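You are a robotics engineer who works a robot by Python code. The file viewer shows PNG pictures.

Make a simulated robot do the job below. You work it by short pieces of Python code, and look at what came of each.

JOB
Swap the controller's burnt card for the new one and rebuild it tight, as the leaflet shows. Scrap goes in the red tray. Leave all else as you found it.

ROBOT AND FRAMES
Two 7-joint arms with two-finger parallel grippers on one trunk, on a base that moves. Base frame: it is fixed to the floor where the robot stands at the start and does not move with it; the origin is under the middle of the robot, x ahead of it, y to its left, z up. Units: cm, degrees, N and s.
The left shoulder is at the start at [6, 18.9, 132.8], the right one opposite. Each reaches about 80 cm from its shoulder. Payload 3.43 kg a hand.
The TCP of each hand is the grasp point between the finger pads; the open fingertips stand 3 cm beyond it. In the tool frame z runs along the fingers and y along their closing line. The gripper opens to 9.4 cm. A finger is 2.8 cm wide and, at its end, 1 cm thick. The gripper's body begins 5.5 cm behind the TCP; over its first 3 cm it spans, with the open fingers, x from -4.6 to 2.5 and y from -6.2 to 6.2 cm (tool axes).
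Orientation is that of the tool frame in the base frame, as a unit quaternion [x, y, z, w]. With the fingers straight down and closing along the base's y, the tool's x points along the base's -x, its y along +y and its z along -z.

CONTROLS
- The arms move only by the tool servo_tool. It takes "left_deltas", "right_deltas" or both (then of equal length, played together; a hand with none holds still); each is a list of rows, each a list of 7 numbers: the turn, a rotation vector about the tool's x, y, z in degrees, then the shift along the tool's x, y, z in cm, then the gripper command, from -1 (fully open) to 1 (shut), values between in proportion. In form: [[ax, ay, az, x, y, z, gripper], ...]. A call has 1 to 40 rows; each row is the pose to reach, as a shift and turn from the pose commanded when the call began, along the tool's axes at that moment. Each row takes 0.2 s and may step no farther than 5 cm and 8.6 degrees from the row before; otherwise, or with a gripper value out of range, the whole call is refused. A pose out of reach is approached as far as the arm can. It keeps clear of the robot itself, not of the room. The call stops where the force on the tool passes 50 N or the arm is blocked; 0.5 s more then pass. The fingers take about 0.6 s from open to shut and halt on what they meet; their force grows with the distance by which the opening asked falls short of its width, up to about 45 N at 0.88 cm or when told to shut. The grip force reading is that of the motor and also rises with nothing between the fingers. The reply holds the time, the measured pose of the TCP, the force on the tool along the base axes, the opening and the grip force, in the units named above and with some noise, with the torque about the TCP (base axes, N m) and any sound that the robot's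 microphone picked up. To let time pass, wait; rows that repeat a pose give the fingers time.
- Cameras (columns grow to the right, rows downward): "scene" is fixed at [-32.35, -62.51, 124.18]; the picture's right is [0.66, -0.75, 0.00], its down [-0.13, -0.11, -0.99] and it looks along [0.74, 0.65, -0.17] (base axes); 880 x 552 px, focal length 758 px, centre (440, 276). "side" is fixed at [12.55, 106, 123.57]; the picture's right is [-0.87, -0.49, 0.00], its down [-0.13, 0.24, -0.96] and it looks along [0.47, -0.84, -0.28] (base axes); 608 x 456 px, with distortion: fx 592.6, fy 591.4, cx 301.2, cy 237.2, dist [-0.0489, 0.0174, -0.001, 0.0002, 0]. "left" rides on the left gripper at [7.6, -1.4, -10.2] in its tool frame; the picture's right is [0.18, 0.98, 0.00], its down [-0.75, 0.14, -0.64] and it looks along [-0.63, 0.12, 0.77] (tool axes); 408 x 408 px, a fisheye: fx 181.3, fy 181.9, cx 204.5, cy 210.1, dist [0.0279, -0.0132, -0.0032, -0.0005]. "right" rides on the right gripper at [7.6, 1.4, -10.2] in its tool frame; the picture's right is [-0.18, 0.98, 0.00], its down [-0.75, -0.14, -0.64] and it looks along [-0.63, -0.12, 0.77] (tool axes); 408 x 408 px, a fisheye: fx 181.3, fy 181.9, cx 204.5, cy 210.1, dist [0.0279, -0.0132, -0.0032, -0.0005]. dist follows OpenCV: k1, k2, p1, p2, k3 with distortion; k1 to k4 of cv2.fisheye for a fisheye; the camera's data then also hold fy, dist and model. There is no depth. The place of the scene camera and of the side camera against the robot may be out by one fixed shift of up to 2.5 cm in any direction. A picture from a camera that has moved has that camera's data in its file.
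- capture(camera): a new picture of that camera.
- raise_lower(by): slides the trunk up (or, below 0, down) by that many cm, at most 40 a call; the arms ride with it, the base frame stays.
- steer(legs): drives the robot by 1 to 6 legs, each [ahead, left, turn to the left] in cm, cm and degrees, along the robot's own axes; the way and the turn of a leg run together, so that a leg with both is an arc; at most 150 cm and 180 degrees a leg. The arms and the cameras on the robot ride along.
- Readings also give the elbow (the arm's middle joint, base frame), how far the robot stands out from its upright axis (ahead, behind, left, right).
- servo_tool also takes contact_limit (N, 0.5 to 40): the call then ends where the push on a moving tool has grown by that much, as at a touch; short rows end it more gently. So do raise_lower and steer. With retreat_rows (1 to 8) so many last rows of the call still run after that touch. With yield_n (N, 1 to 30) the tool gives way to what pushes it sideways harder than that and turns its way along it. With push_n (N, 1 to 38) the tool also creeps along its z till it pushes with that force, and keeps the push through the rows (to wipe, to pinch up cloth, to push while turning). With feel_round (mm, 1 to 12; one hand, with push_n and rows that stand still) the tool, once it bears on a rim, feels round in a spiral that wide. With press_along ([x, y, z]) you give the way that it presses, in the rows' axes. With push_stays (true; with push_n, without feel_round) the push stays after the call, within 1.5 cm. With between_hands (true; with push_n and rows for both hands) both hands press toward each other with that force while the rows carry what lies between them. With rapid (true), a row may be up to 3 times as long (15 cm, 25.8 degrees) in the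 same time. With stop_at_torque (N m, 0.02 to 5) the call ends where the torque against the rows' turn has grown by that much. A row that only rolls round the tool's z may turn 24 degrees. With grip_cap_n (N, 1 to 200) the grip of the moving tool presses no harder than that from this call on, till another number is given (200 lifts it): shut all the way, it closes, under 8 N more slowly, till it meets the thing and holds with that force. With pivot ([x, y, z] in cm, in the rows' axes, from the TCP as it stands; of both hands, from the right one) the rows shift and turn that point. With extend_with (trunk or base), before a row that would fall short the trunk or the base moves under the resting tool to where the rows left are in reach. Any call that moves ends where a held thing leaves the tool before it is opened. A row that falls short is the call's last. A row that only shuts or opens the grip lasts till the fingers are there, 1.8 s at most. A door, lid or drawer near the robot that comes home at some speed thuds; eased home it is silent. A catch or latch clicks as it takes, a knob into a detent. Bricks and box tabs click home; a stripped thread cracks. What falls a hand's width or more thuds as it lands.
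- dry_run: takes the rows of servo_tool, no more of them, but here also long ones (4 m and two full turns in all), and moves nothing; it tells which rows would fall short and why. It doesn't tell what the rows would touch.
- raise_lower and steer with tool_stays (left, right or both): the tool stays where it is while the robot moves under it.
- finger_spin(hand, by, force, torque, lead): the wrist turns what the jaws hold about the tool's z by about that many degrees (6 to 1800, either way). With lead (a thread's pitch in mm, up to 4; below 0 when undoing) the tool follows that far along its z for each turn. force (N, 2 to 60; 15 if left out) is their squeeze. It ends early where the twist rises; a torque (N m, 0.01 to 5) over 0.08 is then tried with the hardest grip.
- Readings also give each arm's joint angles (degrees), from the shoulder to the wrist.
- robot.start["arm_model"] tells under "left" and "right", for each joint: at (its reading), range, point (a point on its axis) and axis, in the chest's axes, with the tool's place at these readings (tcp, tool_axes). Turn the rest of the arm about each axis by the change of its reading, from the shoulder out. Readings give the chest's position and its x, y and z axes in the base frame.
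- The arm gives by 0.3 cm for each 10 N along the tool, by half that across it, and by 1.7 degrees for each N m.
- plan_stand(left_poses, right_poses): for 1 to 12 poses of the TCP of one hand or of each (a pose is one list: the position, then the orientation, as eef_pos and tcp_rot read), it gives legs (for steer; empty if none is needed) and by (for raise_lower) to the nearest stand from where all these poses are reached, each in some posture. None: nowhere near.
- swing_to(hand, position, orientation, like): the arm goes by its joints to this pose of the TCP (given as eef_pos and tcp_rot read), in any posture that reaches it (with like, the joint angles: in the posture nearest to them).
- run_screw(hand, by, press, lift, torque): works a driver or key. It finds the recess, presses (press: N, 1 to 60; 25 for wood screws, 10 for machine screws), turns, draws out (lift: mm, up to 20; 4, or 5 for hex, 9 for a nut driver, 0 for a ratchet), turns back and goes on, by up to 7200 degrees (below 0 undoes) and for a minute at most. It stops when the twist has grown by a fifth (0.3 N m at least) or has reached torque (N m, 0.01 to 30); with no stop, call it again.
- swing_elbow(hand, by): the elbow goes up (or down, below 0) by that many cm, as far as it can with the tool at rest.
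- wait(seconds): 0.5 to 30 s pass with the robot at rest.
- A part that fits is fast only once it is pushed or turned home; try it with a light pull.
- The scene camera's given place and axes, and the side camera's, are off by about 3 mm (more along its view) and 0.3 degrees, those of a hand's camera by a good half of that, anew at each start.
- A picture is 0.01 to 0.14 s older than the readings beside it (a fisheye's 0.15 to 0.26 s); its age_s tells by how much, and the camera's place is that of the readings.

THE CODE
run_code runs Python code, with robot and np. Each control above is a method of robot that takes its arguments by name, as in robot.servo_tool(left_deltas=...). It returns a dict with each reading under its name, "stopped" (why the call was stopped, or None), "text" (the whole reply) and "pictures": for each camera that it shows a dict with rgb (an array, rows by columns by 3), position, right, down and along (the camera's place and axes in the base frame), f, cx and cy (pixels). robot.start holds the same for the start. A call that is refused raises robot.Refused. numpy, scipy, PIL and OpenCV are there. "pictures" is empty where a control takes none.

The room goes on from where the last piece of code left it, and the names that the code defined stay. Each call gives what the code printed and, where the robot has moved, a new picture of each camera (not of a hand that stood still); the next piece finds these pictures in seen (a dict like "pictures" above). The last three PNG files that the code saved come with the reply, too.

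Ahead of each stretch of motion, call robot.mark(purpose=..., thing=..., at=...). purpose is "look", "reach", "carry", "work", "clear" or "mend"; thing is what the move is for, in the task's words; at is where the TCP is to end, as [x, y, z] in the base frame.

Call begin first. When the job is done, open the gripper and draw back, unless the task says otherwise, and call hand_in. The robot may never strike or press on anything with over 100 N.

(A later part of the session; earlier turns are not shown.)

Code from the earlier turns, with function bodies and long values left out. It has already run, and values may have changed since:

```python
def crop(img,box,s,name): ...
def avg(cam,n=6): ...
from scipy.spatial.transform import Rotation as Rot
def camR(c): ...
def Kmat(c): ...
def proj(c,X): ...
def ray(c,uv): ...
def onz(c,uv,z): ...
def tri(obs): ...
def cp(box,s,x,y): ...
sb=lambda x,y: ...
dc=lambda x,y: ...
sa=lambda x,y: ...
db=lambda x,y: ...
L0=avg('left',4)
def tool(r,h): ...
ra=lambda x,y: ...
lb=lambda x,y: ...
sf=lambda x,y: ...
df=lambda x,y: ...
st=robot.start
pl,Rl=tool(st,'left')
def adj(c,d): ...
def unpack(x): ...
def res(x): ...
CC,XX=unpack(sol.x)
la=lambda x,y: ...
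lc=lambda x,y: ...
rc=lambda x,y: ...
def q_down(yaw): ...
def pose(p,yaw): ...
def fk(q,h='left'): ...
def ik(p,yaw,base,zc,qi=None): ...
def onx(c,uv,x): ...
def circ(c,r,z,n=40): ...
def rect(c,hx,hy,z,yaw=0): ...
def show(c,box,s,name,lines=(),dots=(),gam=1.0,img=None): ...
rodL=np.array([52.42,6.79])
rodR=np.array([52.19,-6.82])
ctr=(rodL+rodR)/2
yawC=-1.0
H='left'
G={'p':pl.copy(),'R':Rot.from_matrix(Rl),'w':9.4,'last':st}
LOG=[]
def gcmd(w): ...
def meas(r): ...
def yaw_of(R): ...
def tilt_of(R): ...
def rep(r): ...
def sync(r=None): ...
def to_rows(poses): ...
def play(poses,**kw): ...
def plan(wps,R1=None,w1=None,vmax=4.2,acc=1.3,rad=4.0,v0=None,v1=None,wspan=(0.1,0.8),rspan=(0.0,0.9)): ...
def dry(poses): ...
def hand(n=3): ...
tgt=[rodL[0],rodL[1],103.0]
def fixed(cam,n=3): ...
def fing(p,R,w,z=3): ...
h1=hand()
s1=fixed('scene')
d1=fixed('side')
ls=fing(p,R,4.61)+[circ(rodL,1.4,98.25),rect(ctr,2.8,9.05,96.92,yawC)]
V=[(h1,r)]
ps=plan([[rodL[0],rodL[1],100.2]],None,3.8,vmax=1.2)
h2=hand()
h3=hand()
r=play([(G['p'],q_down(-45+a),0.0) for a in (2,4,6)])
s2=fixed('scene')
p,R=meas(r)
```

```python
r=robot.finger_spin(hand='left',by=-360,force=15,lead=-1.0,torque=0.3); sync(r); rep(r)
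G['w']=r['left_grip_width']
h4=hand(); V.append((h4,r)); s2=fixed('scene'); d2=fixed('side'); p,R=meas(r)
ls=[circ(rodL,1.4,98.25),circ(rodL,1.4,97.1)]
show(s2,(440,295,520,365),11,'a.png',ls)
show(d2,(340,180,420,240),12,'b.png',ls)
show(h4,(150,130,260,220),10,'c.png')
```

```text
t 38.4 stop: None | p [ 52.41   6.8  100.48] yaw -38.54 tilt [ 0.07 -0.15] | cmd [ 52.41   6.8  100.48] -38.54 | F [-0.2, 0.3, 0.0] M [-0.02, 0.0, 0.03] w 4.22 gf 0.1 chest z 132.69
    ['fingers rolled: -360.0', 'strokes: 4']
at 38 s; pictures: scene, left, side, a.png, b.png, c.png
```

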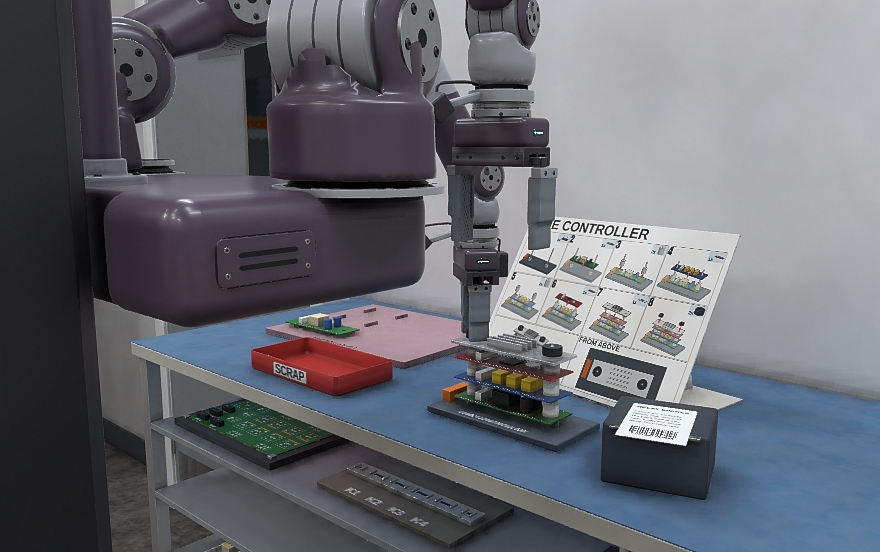

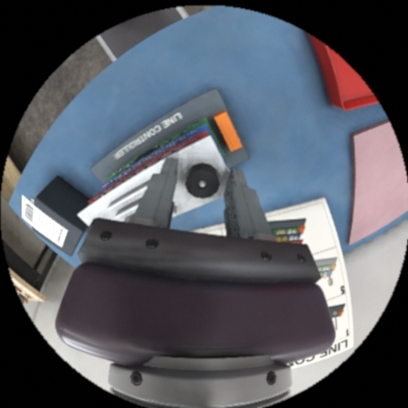

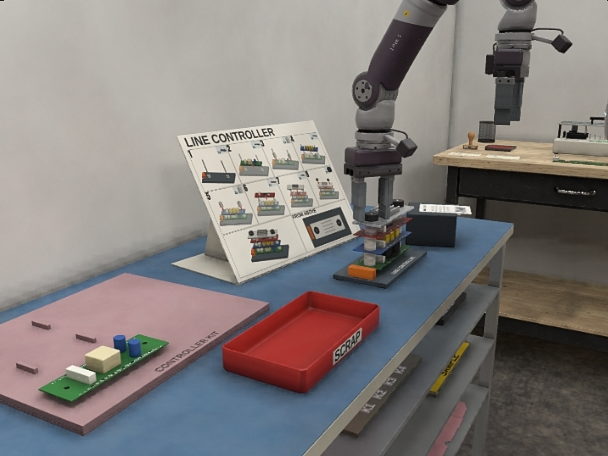

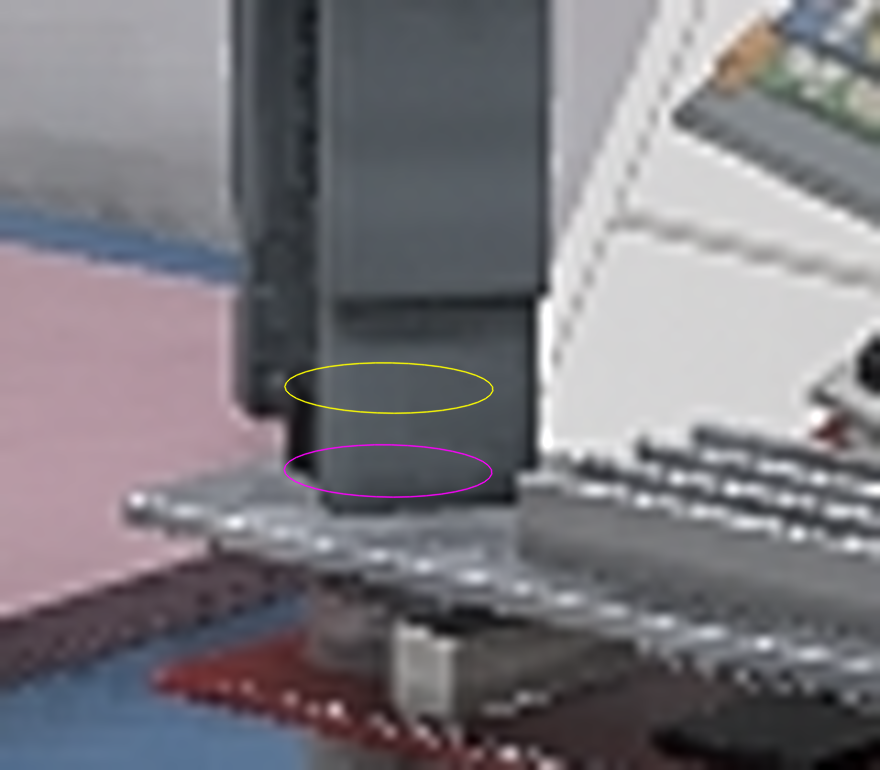

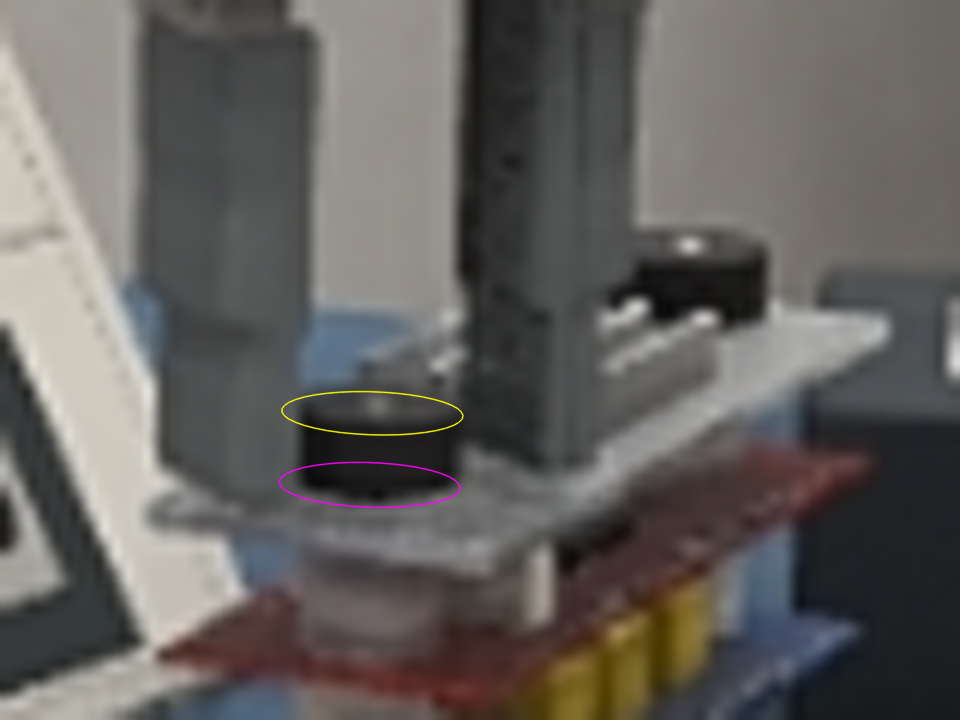

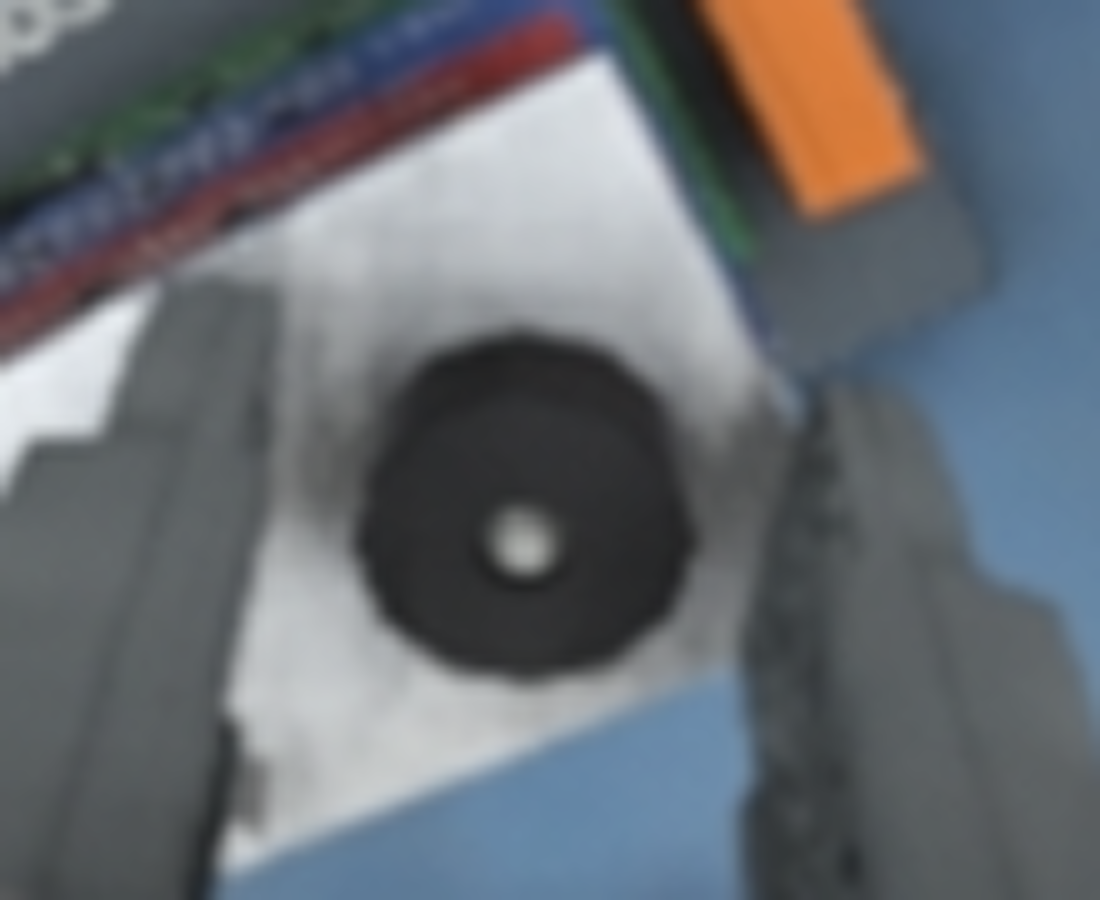

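```python
r=robot.finger_spin(hand='left',by=-1080,force=15,lead=-1.0); sync(r); rep(r)
G['w']=r['left_grip_width']
h4=hand(); V.append((h4,r)); s2=fixed('scene'); d2=fixed('side'); p,R=meas(r)
show(s2,(440,295,520,365),11,'a.png',ls)
show(d2,(340,180,420,240),12,'b.png',ls)
show(h4,(150,130,260,220),10,'c.png')
```

```text
t 109.7 stop: None | p [ 52.37   6.65 100.78] yaw 132.46 tilt [ 0.48 -0.34] | cmd [ 52.37   6.65 100.78] 132.46 | F [0.6, 0.6, 0.2] M [-0.01, 0.0, 0.0] w 4.3 gf 0.0 chest z 132.69
    ['fingers rolled: -1070.0', 'strokes: 7']
at 110 s; pictures: scene, left, side, a.png, b.png, c.png
```

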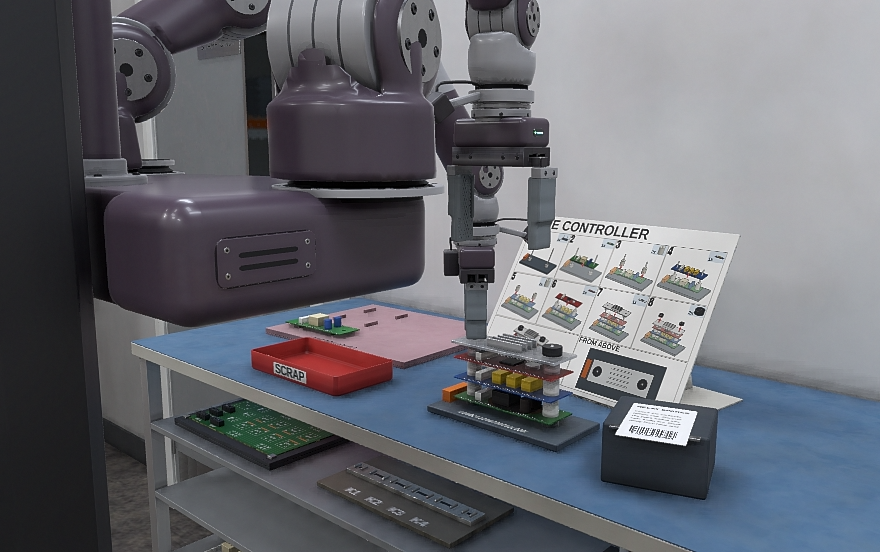

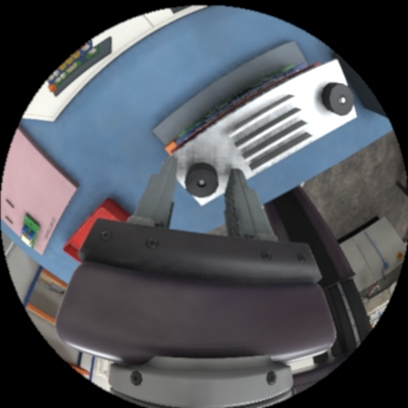

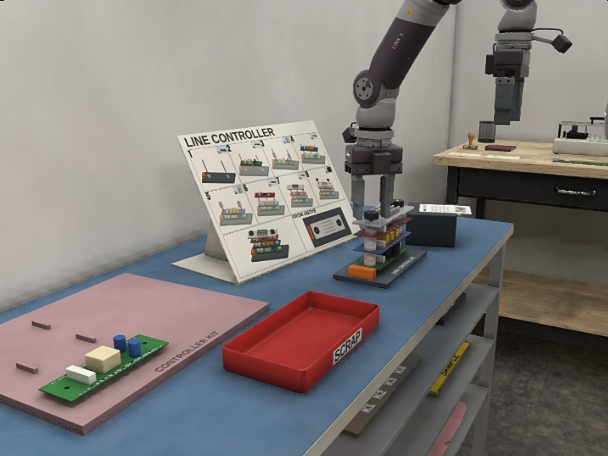

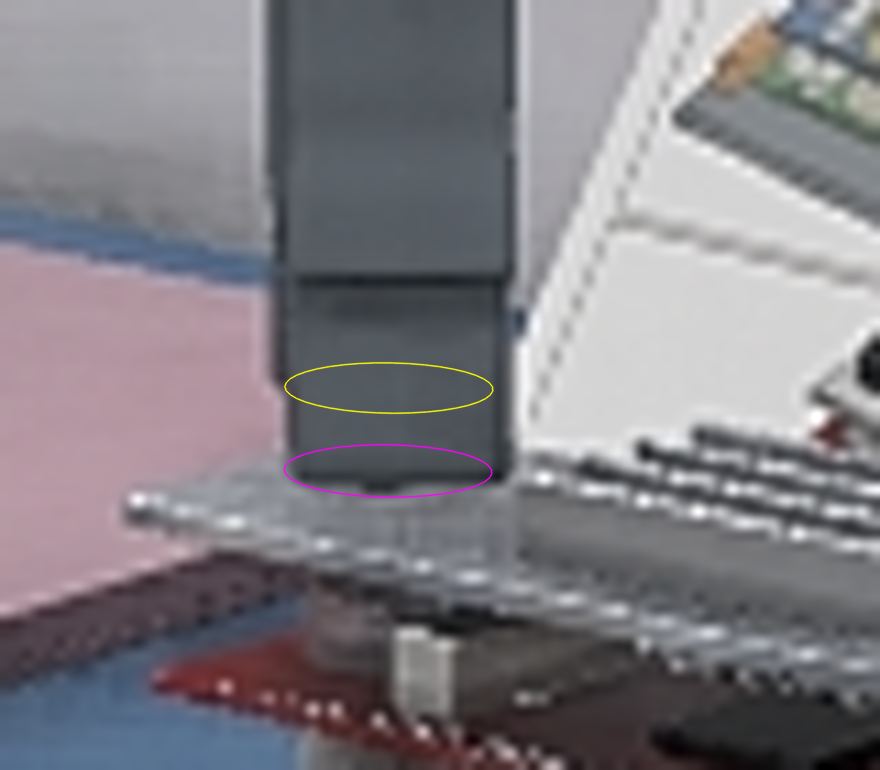

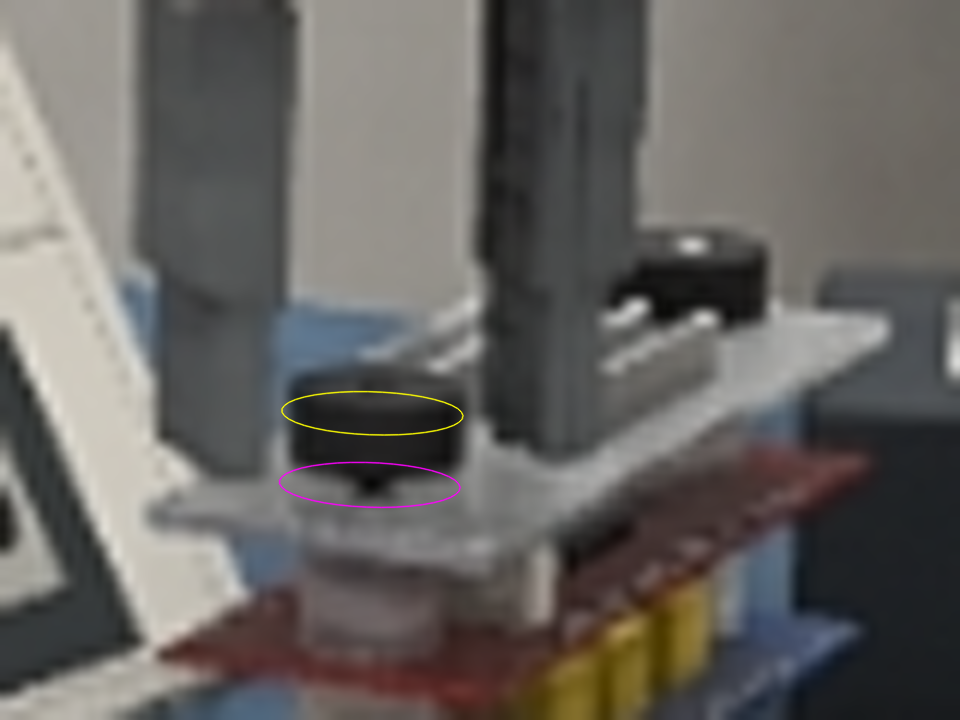

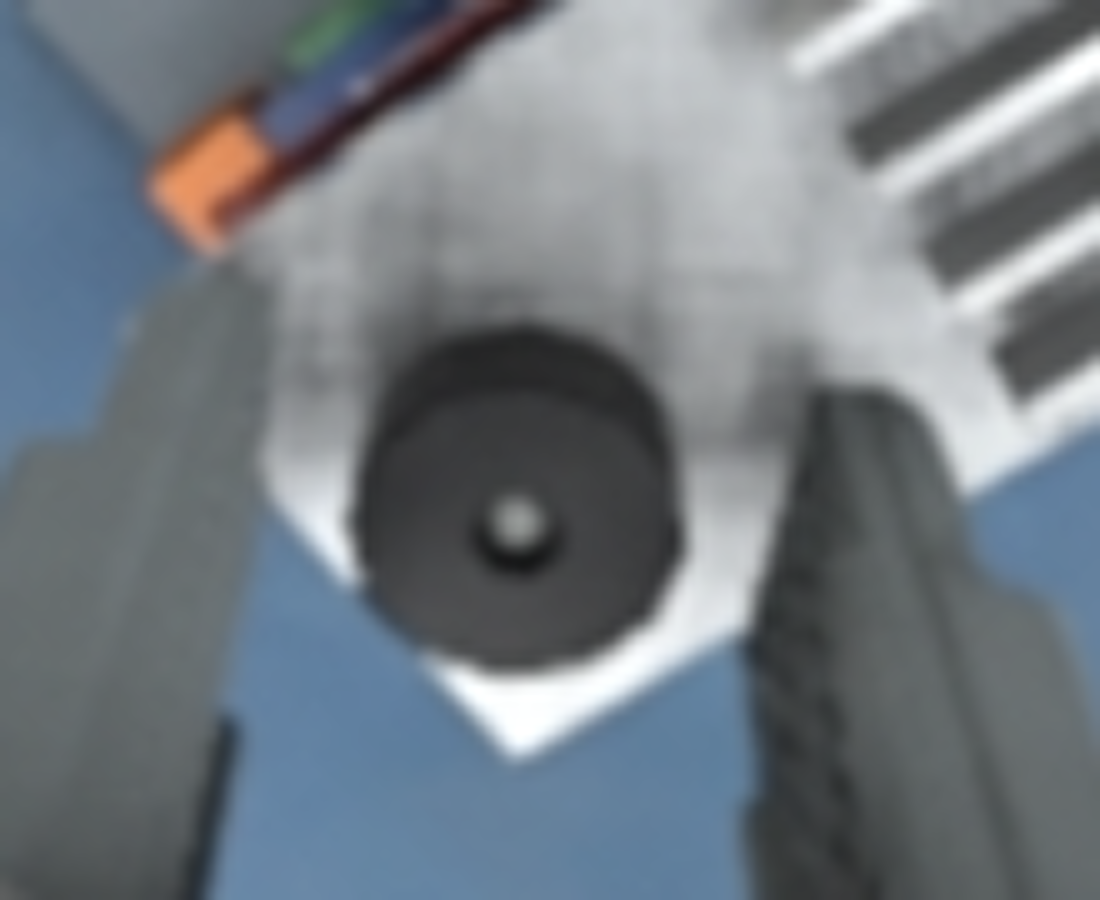

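```python
r=robot.finger_spin(hand='left',by=-1800,force=15,lead=-1.0); sync(r); rep(r)
G['w']=r['left_grip_width']
h4=hand(); V.append((h4,r)); s2=fixed('scene'); d2=fixed('side'); p,R=meas(r)
show(s2,(440,295,520,365),11,'a.png',ls)
show(d2,(340,180,420,240),12,'b.png',ls)
show(h4,(150,130,260,220),10,'c.png')
```

```text
t 126.1 stop: it has come off its thread and is still held | p [ 52.36   6.78 101.41] yaw 132.56 tilt [ 0.63 -0.28] | cmd [ 52.36   6.78 101.41] 132.56 | F [-0.5, 0.0, 0.9] M [0.0, 0.01, 0.01] w 2.67 gf 12.9 chest z 132.69
    ['fingers rolled: -180.0', 'strokes: 2', 'stopped: it has come off its thread and is still held']
at 126 s; pictures: scene, left, side, a.png, b.png, c.png
```

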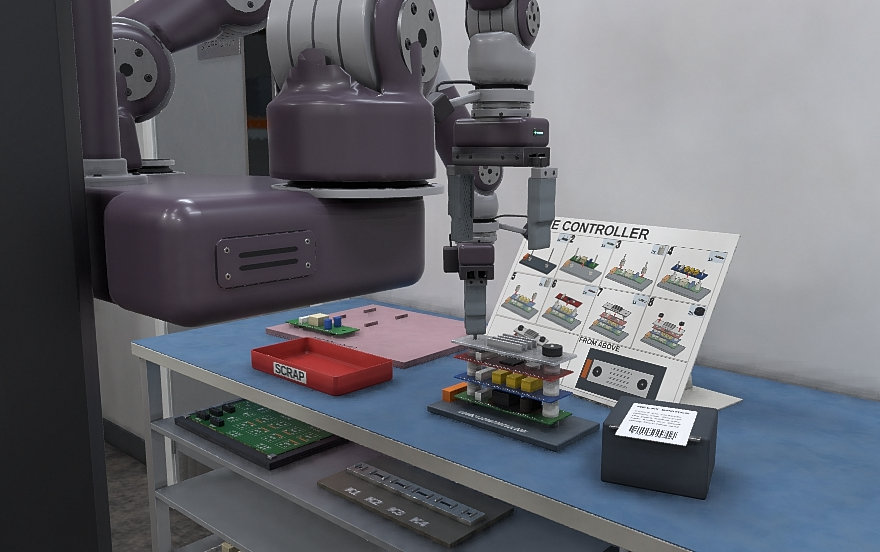

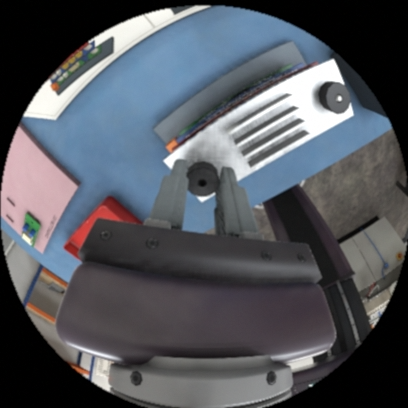

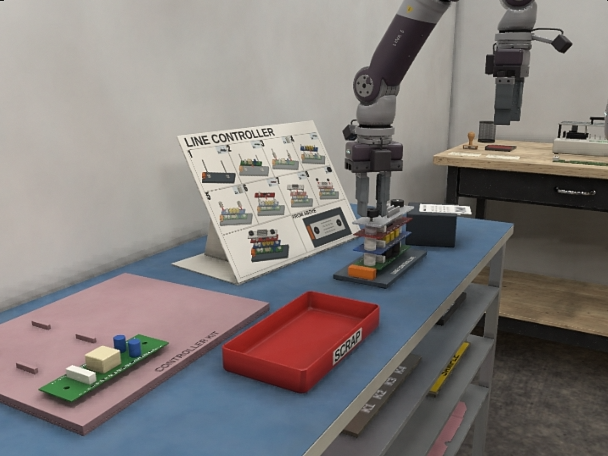

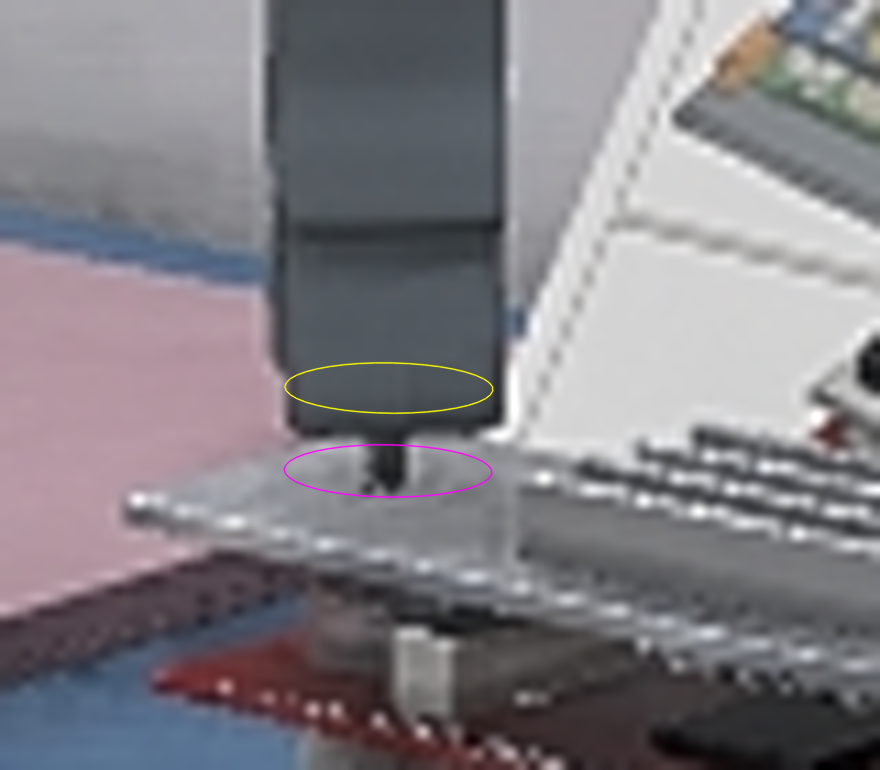

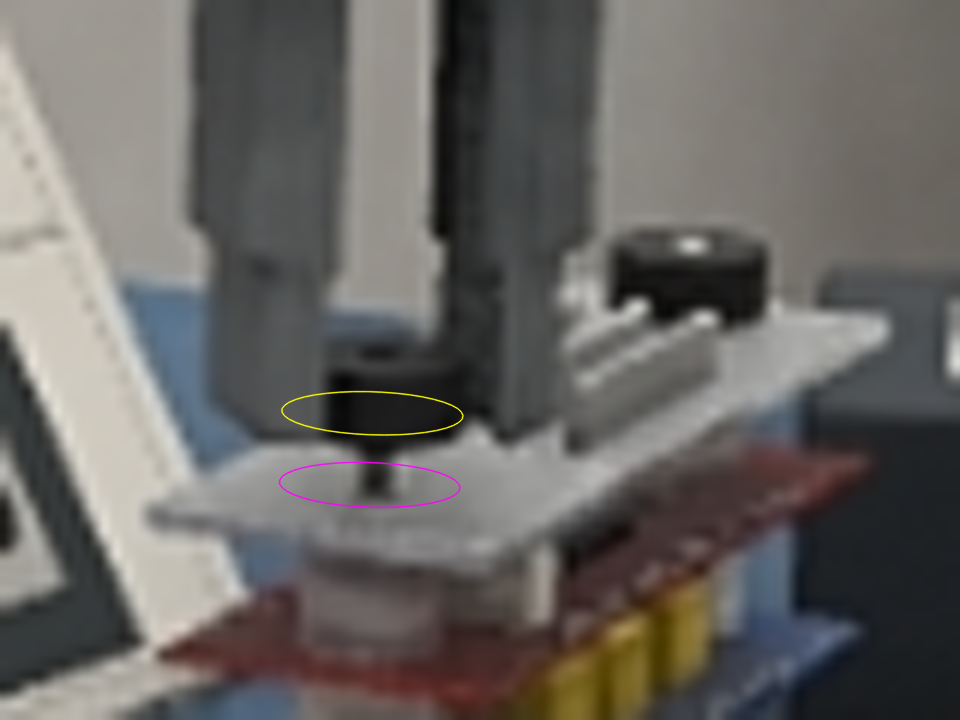

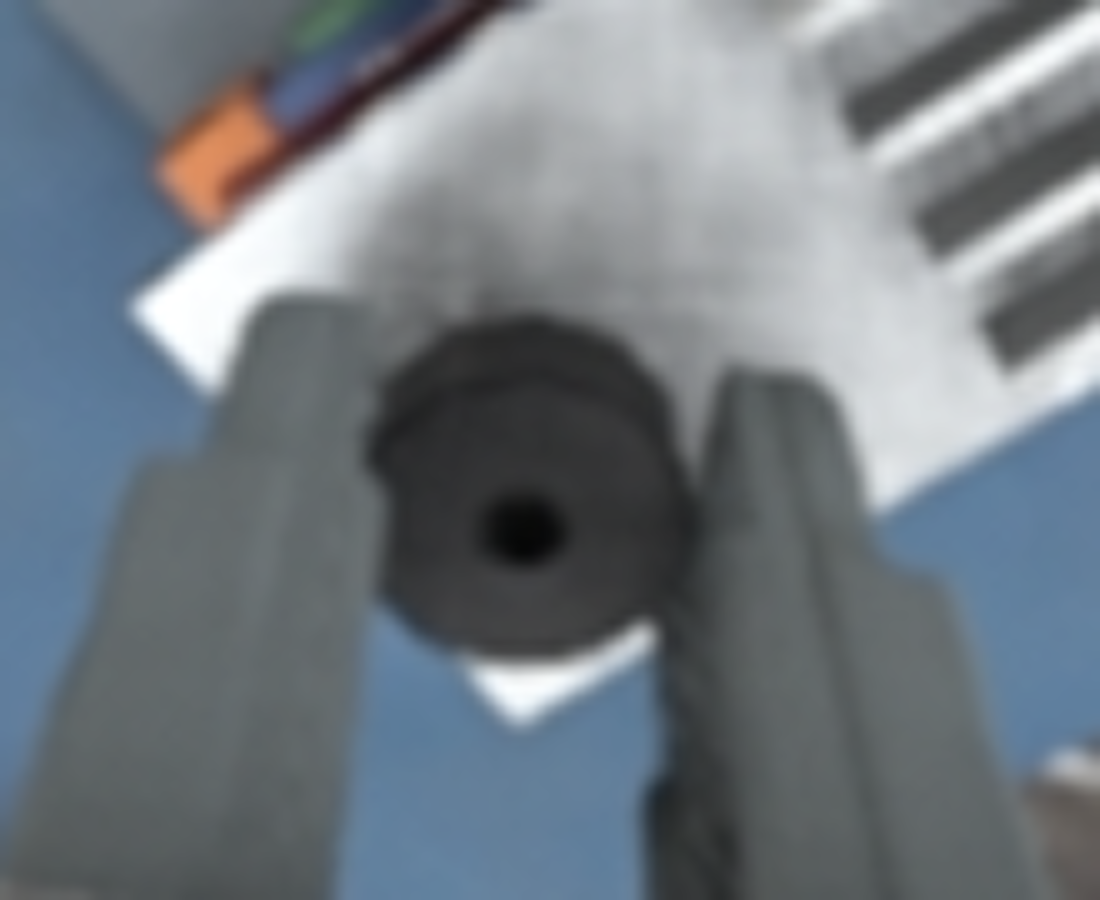

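```python
G['w']=0.0
spot={'nutL':np.array([46,21.5]),'nutR':np.array([52.5,21.5])}
x,y=spot['nutL']
robot.mark(purpose='carry',thing='left thumb nut',at=[x,y,89.5])
p0=G['p'].copy()
ps=plan([[p0[0],p0[1],104.5],[x,y,102.5],[x,y,90.4]],q_down(90),0.0,rad=[1.8,7],v0=(1.0,0.7),rspan=(0.15,0.85))
print(len(ps)); dry(ps)
r=play(ps,grip_cap_n=15)
r=play([(np.array([x,y,90.4-0.2*k]),q_down(90),0.0) for k in range(1,8)],contact_limit=2.5)
h4=hand(); V.append((h4,r)); s2=fixed('scene'); d2=fixed('side'); p,R=meas(r)
show(s2,(360,340,440,420),11,'a.png',fing(p,R,2.7)+[circ([x,y],1.4,86)])
show(d2,(330,260,410,330),12,'b.png',fing(p,R,2.7)+[circ([x,y],1.4,86)])
```

```text
12
every row is in reach
t 129.7 stop: None | p [45.99 21.67 90.3 ] yaw 90.16 tilt [-0.16 -0.  ] | cmd [46.  21.5 90.4] 90.00 | F [0.3, 0.7, -1.2] M [0.0, 0.02, 0.01] w 2.67 gf 12.7 chest z 132.71
    ["left joints allow a turn about the tool's z of: [250.0, -80.0]"]
t 131.5 stop: stopped in row 7 (left hand): the force on the tool changed by as much as was asked; the commanded pose now lies on the row's line, as far along as the tool got | p [45.92 21.51 89.47] yaw 90.16 tilt [-0.16 -0.  ] | cmd [45.92 21.51 89.47] 90.16 | F [0.7, -0.4, 0.0] M [0.01, 0.0, -0.02] w 2.67 gf 13.1 chest z 132.71
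    ["left joints allow a turn about the tool's z of: [250.0, -80.0]", "stopped in row 7 (left hand): the force on the tool changed by as much as was asked; the commanded pose now lies on the row's line, as far along as the tool got"]
at 132 s; pictures: scene, left, side, a.png, b.png
```

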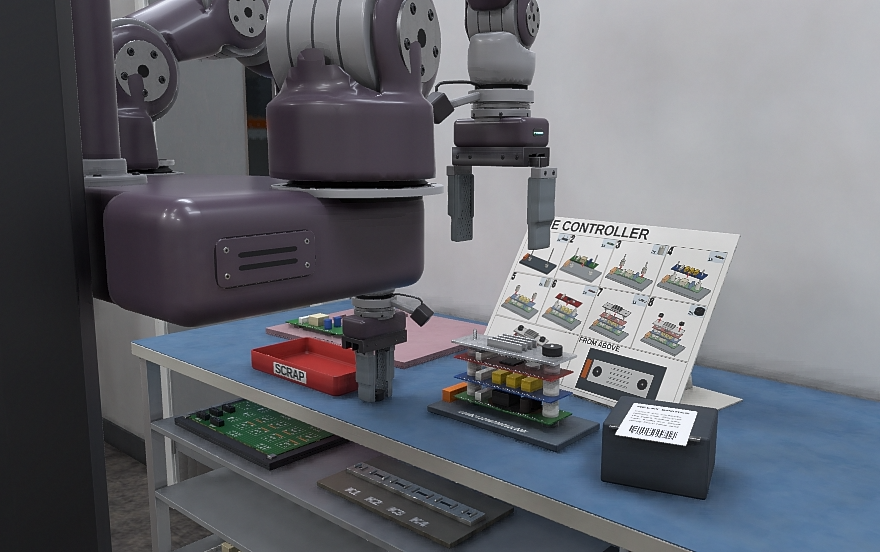

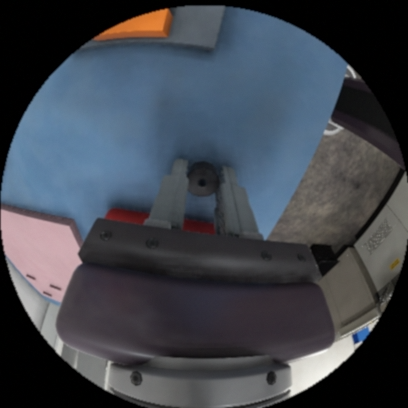

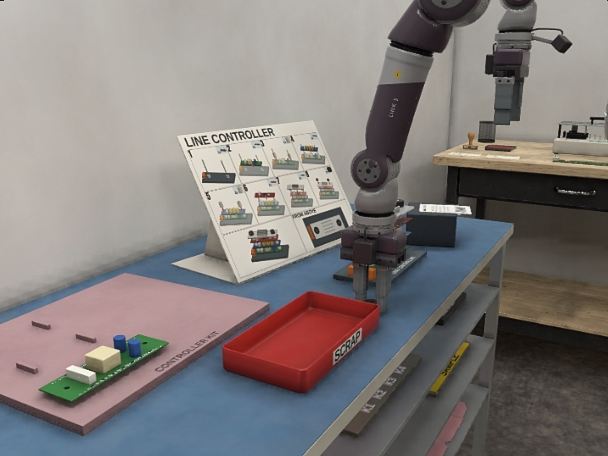

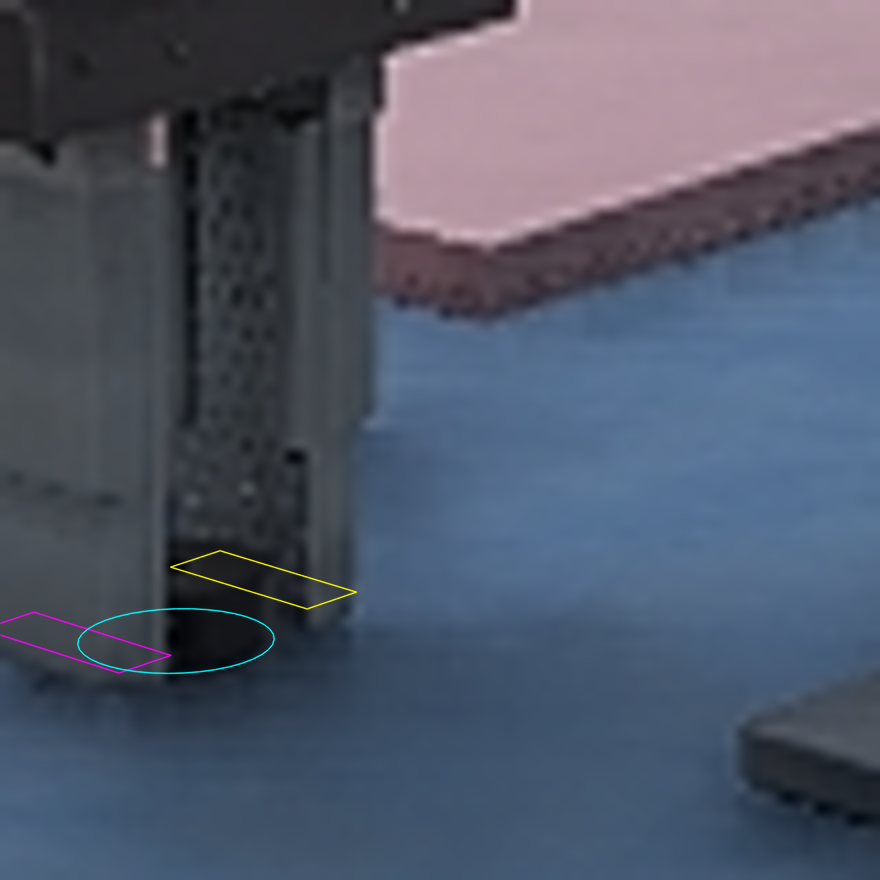

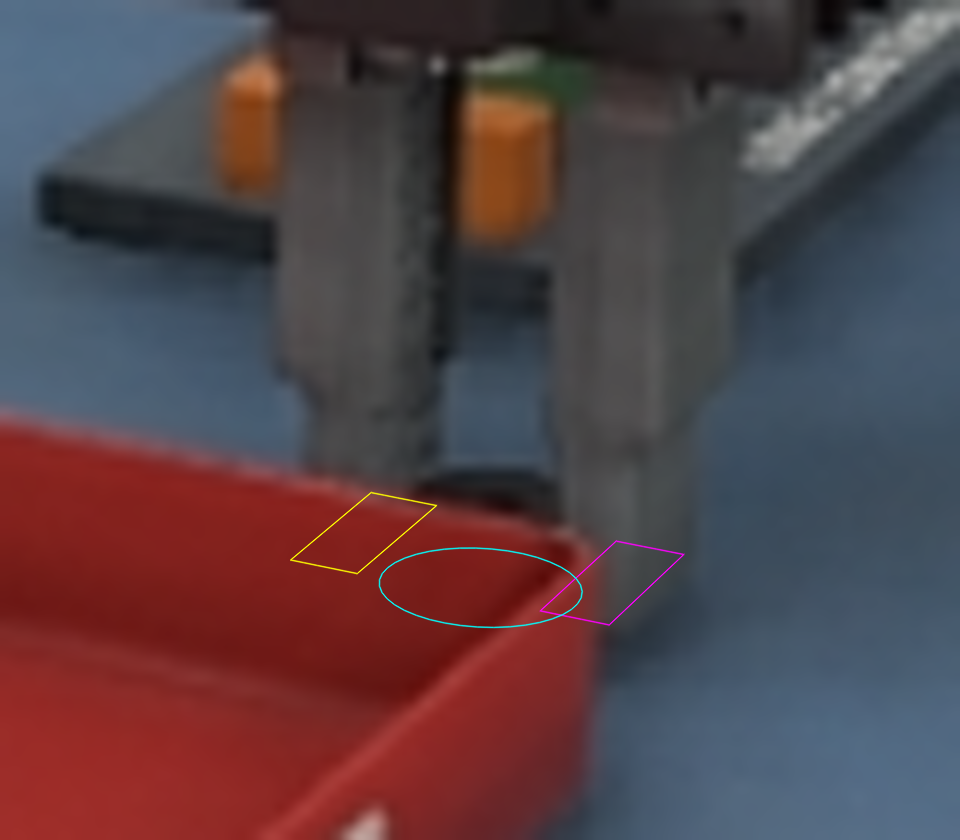

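```python
def play(poses,quiet=False,**kw):
    r=None
    for i in range(0,len(poses),40):
        ch=poses[i:i+40]; p0=G['p'].copy(); R0_=G['R']
        r=robot.servo_tool(**{H+'_deltas':to_rows(ch)},**kw)
        G['last']=r; G['w']=ch[-1][2]
        if r['stopped'] and "on the row's line" in r['stopped']:
            pm,Rm=meas(r); P=[p0]+[np.array(c[0],float) for c in ch]; Rs=[R0_]+[c[1] for c in ch]; best=(1e9,)
            for j in range(len(P)-1):
                d=P[j+1]-P[j]; t=np.clip((pm-P[j])@d/(d@d+1e-12),0,1); q=P[j]+t*d
                if np.linalg.norm(q-pm)<best[0]: best=(np.linalg.norm(q-pm),q,Rs[j+1])
            G['p'],G['R']=best[1],best[2]; rep(r); return r
        if r['stopped'] or kw.get('push_n') or kw.get('yield_n'): sync(r); rep(r); return r
        G['p'],G['R']=np.array(ch[-1][0],float),ch[-1][1]
    rep(r); return r
def rep(r):
    p,R=meas(r); G['last']=r; LOG.append(r)
    print('t %.1f'%r['clock'],'| p',p,'yaw %.2f'%yaw_of(R),'tilt',tilt_of(R),'| cmd',G['p'],'%.2f'%yaw_of(G['R']),'| F',r[H+'_ft_force'],'M',r[H+'_moment'],'w',r[H+'_grip_width'],'gf',r[H+'_finger_force'],'chest z',r['chest position'][2])
    ex=[l for l in r['text'].split('\n') if not any(l.startswith(k) for k in ('clock','left_','right_','trunk travel','robot x','stands out','chest','left joints allow'))]
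    if ex: print('   ',ex)
G['p']=np.array([46,21.5,89.47]); G['R']=q_down(90)
put={'nutL':meas(r)[0]}
robot.mark(purpose='clear',thing='left thumb nut',at=[46,21.5,95])
r=play([(G['p'],G['R'],4.2)])
robot.mark(purpose='reach',thing='right thumb nut',at=[rodR[0],rodR[1],100.3])
ps=plan([[46,21.5,105.5],[rodR[0],rodR[1],105.5],[rodR[0],rodR[1],100.3]],q_down(-45),4.2,rad=[8,3.2],v1=(2.5,0.8),rspan=(0.08,0.92))
print(len(ps)); dry(ps)
r=play(ps)
h4=hand(); V.append((h4,r)); s2=fixed('scene'); p,R=meas(r)
show(h4,(150,130,260,220),10,'a.png')
show(s2,(510,310,590,380),11,'b.png',fing(p,R,4.2))
```

```text
t 132.1 | p [45.95 21.46 89.48] yaw 90.16 tilt [-0.16 -0.  ] | cmd [46.   21.5  89.47] 90.00 | F [-0.2, -0.5, -0.1] M [-0.04, 0.0, 0.0] w 4.2 gf 0.0 chest z 132.71
31
every row is in reach
t 138.8 | p [ 52.28  -7.05 100.26] yaw -44.92 tilt [0.04 0.11] | cmd [ 52.19  -6.82 100.3 ] -45.00 | F [-0.2, -0.2, 0.6] M [0.01, -0.01, 0.0] w 4.2 gf 0.1 chest z 132.8
at 139 s; pictures: scene, left, side, a.png, b.png
```

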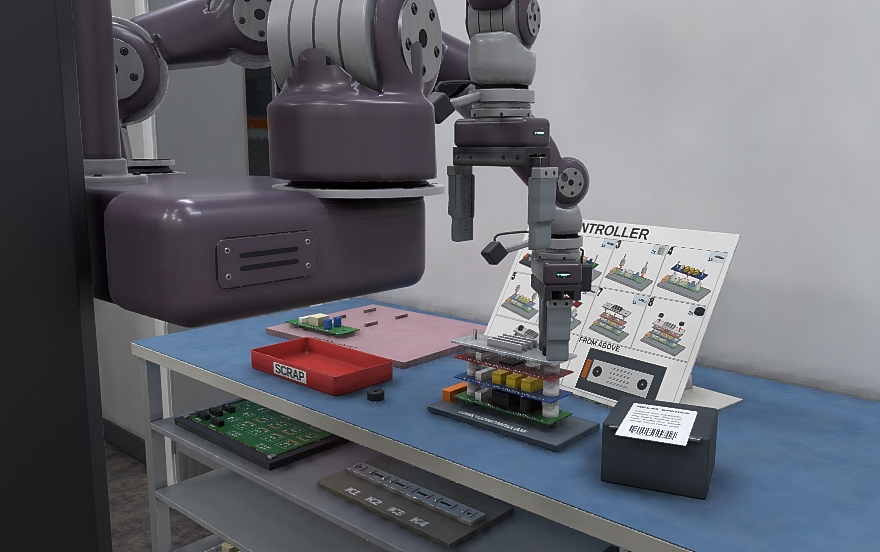

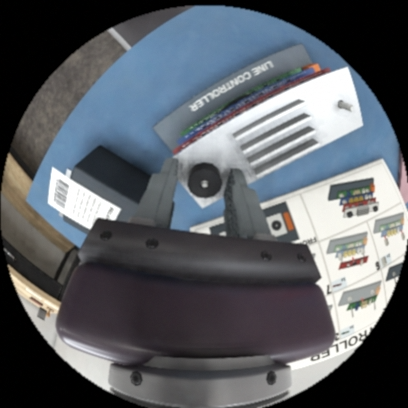

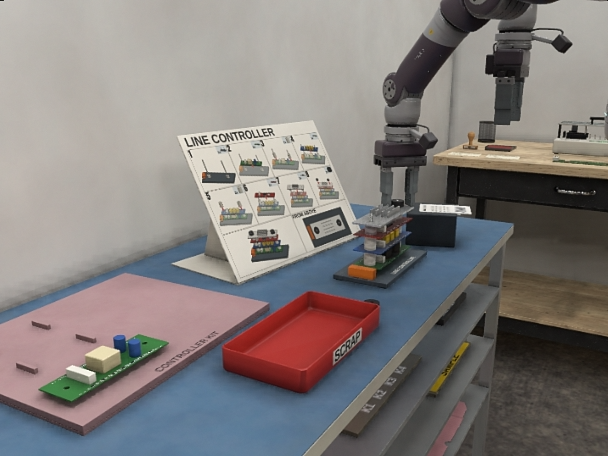

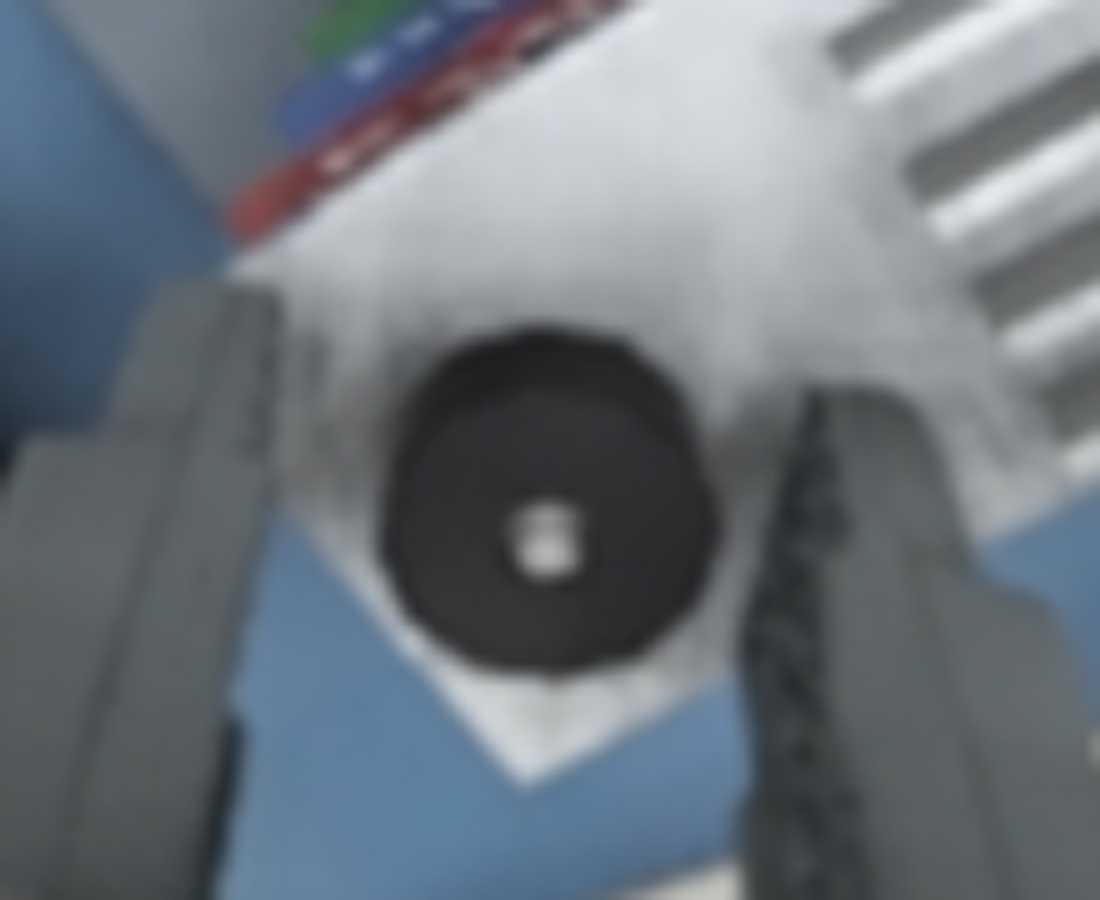

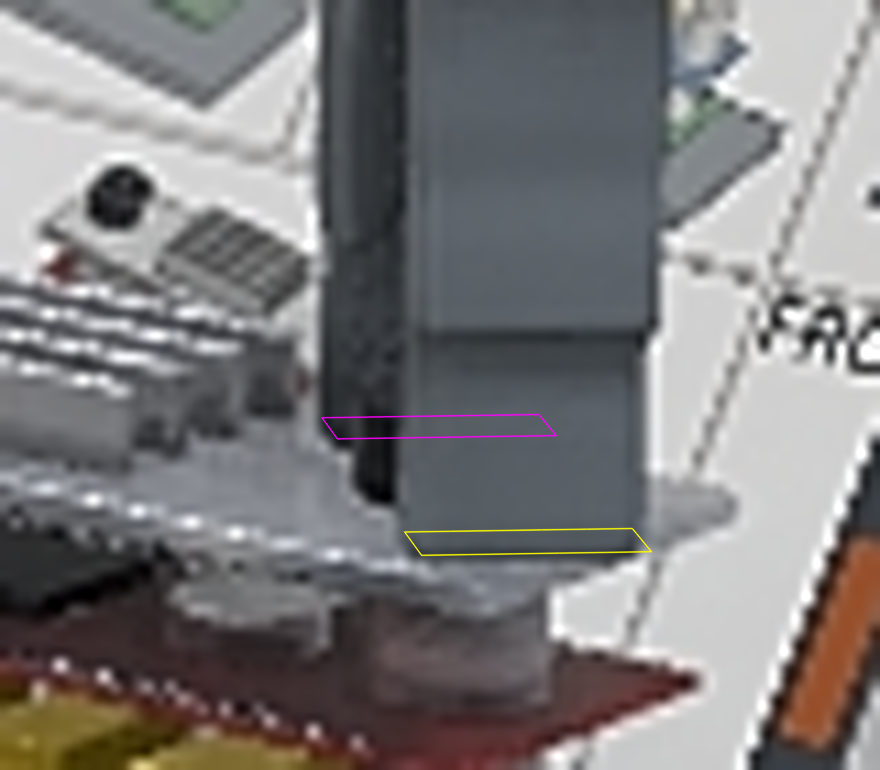

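```python
r=robot.wait(seconds=0.5); rep(r)
h5=hand(); V.append((h5,r))
for h,rr in V+[(L0,st)]:
    p,R=meas(rr); print(np.round(R.inv().apply(h['position']-p),3).tolist(), np.round(np.degrees((R.inv()*Rot.from_matrix(camR(h).T)).as_rotvec()),2).tolist(), h['age_s'], p)
show(h5,(150,130,260,220),10,'a.png')
show(h5,(140,30,380,160),5,'b.png')
show(V[5][0],(140,30,380,210),5,'c.png')
```

```text
t 139.3 | p [ 52.22  -7.03 100.32] yaw -44.92 tilt [0.15 0.06] | cmd [ 52.19  -6.82 100.3 ] -45.00 | F [-0.1, -0.7, 0.3] M [-0.01, 0.01, 0.02] w 4.2 gf 0.0 chest z 132.8
[7.776, -1.61, -10.293] [-33.33, -27.53, 75.82] 0.191 [ 52.38   6.78 103.06]
[7.716, -1.541, -10.412] [-33.37, -27.64, 75.8] 0.2 [ 52.31   6.58 100.28]
[7.673, -1.417, -10.286] [-33.26, -27.68, 76.04] 0.199 [ 52.33   6.77 100.25]
[7.845, -1.59, -10.228] [-33.07, -27.64, 75.8] 0.208 [ 52.41   6.8  100.48]
[7.5, -1.398, -10.133] [-33.31, -27.62, 75.89] 0.187 [ 52.37   6.65 100.78]
[7.429, -1.231, -10.143] [-33.3, -27.55, 75.9] 0.205 [ 52.36   6.78 101.41]
[7.654, -1.3, -10.174] [-33.18, -27.57, 75.9] 0.203 [45.92 21.51 89.47]
[7.951, -1.66, -10.287] [-33.23, -27.64, 75.94] 0.19 [ 52.28  -7.05 100.26]
[7.805, -1.582, -10.223] [-33.08, -27.57, 75.87] 0.199 [ 52.22  -7.03 100.32]
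[7.811, -1.589, -10.288] [-33.19, -27.76, 75.88] 0.194 [ 38.85  23.46 118.41]
at 139 s; pictures: scene, side, a.png, b.png, c.png
```

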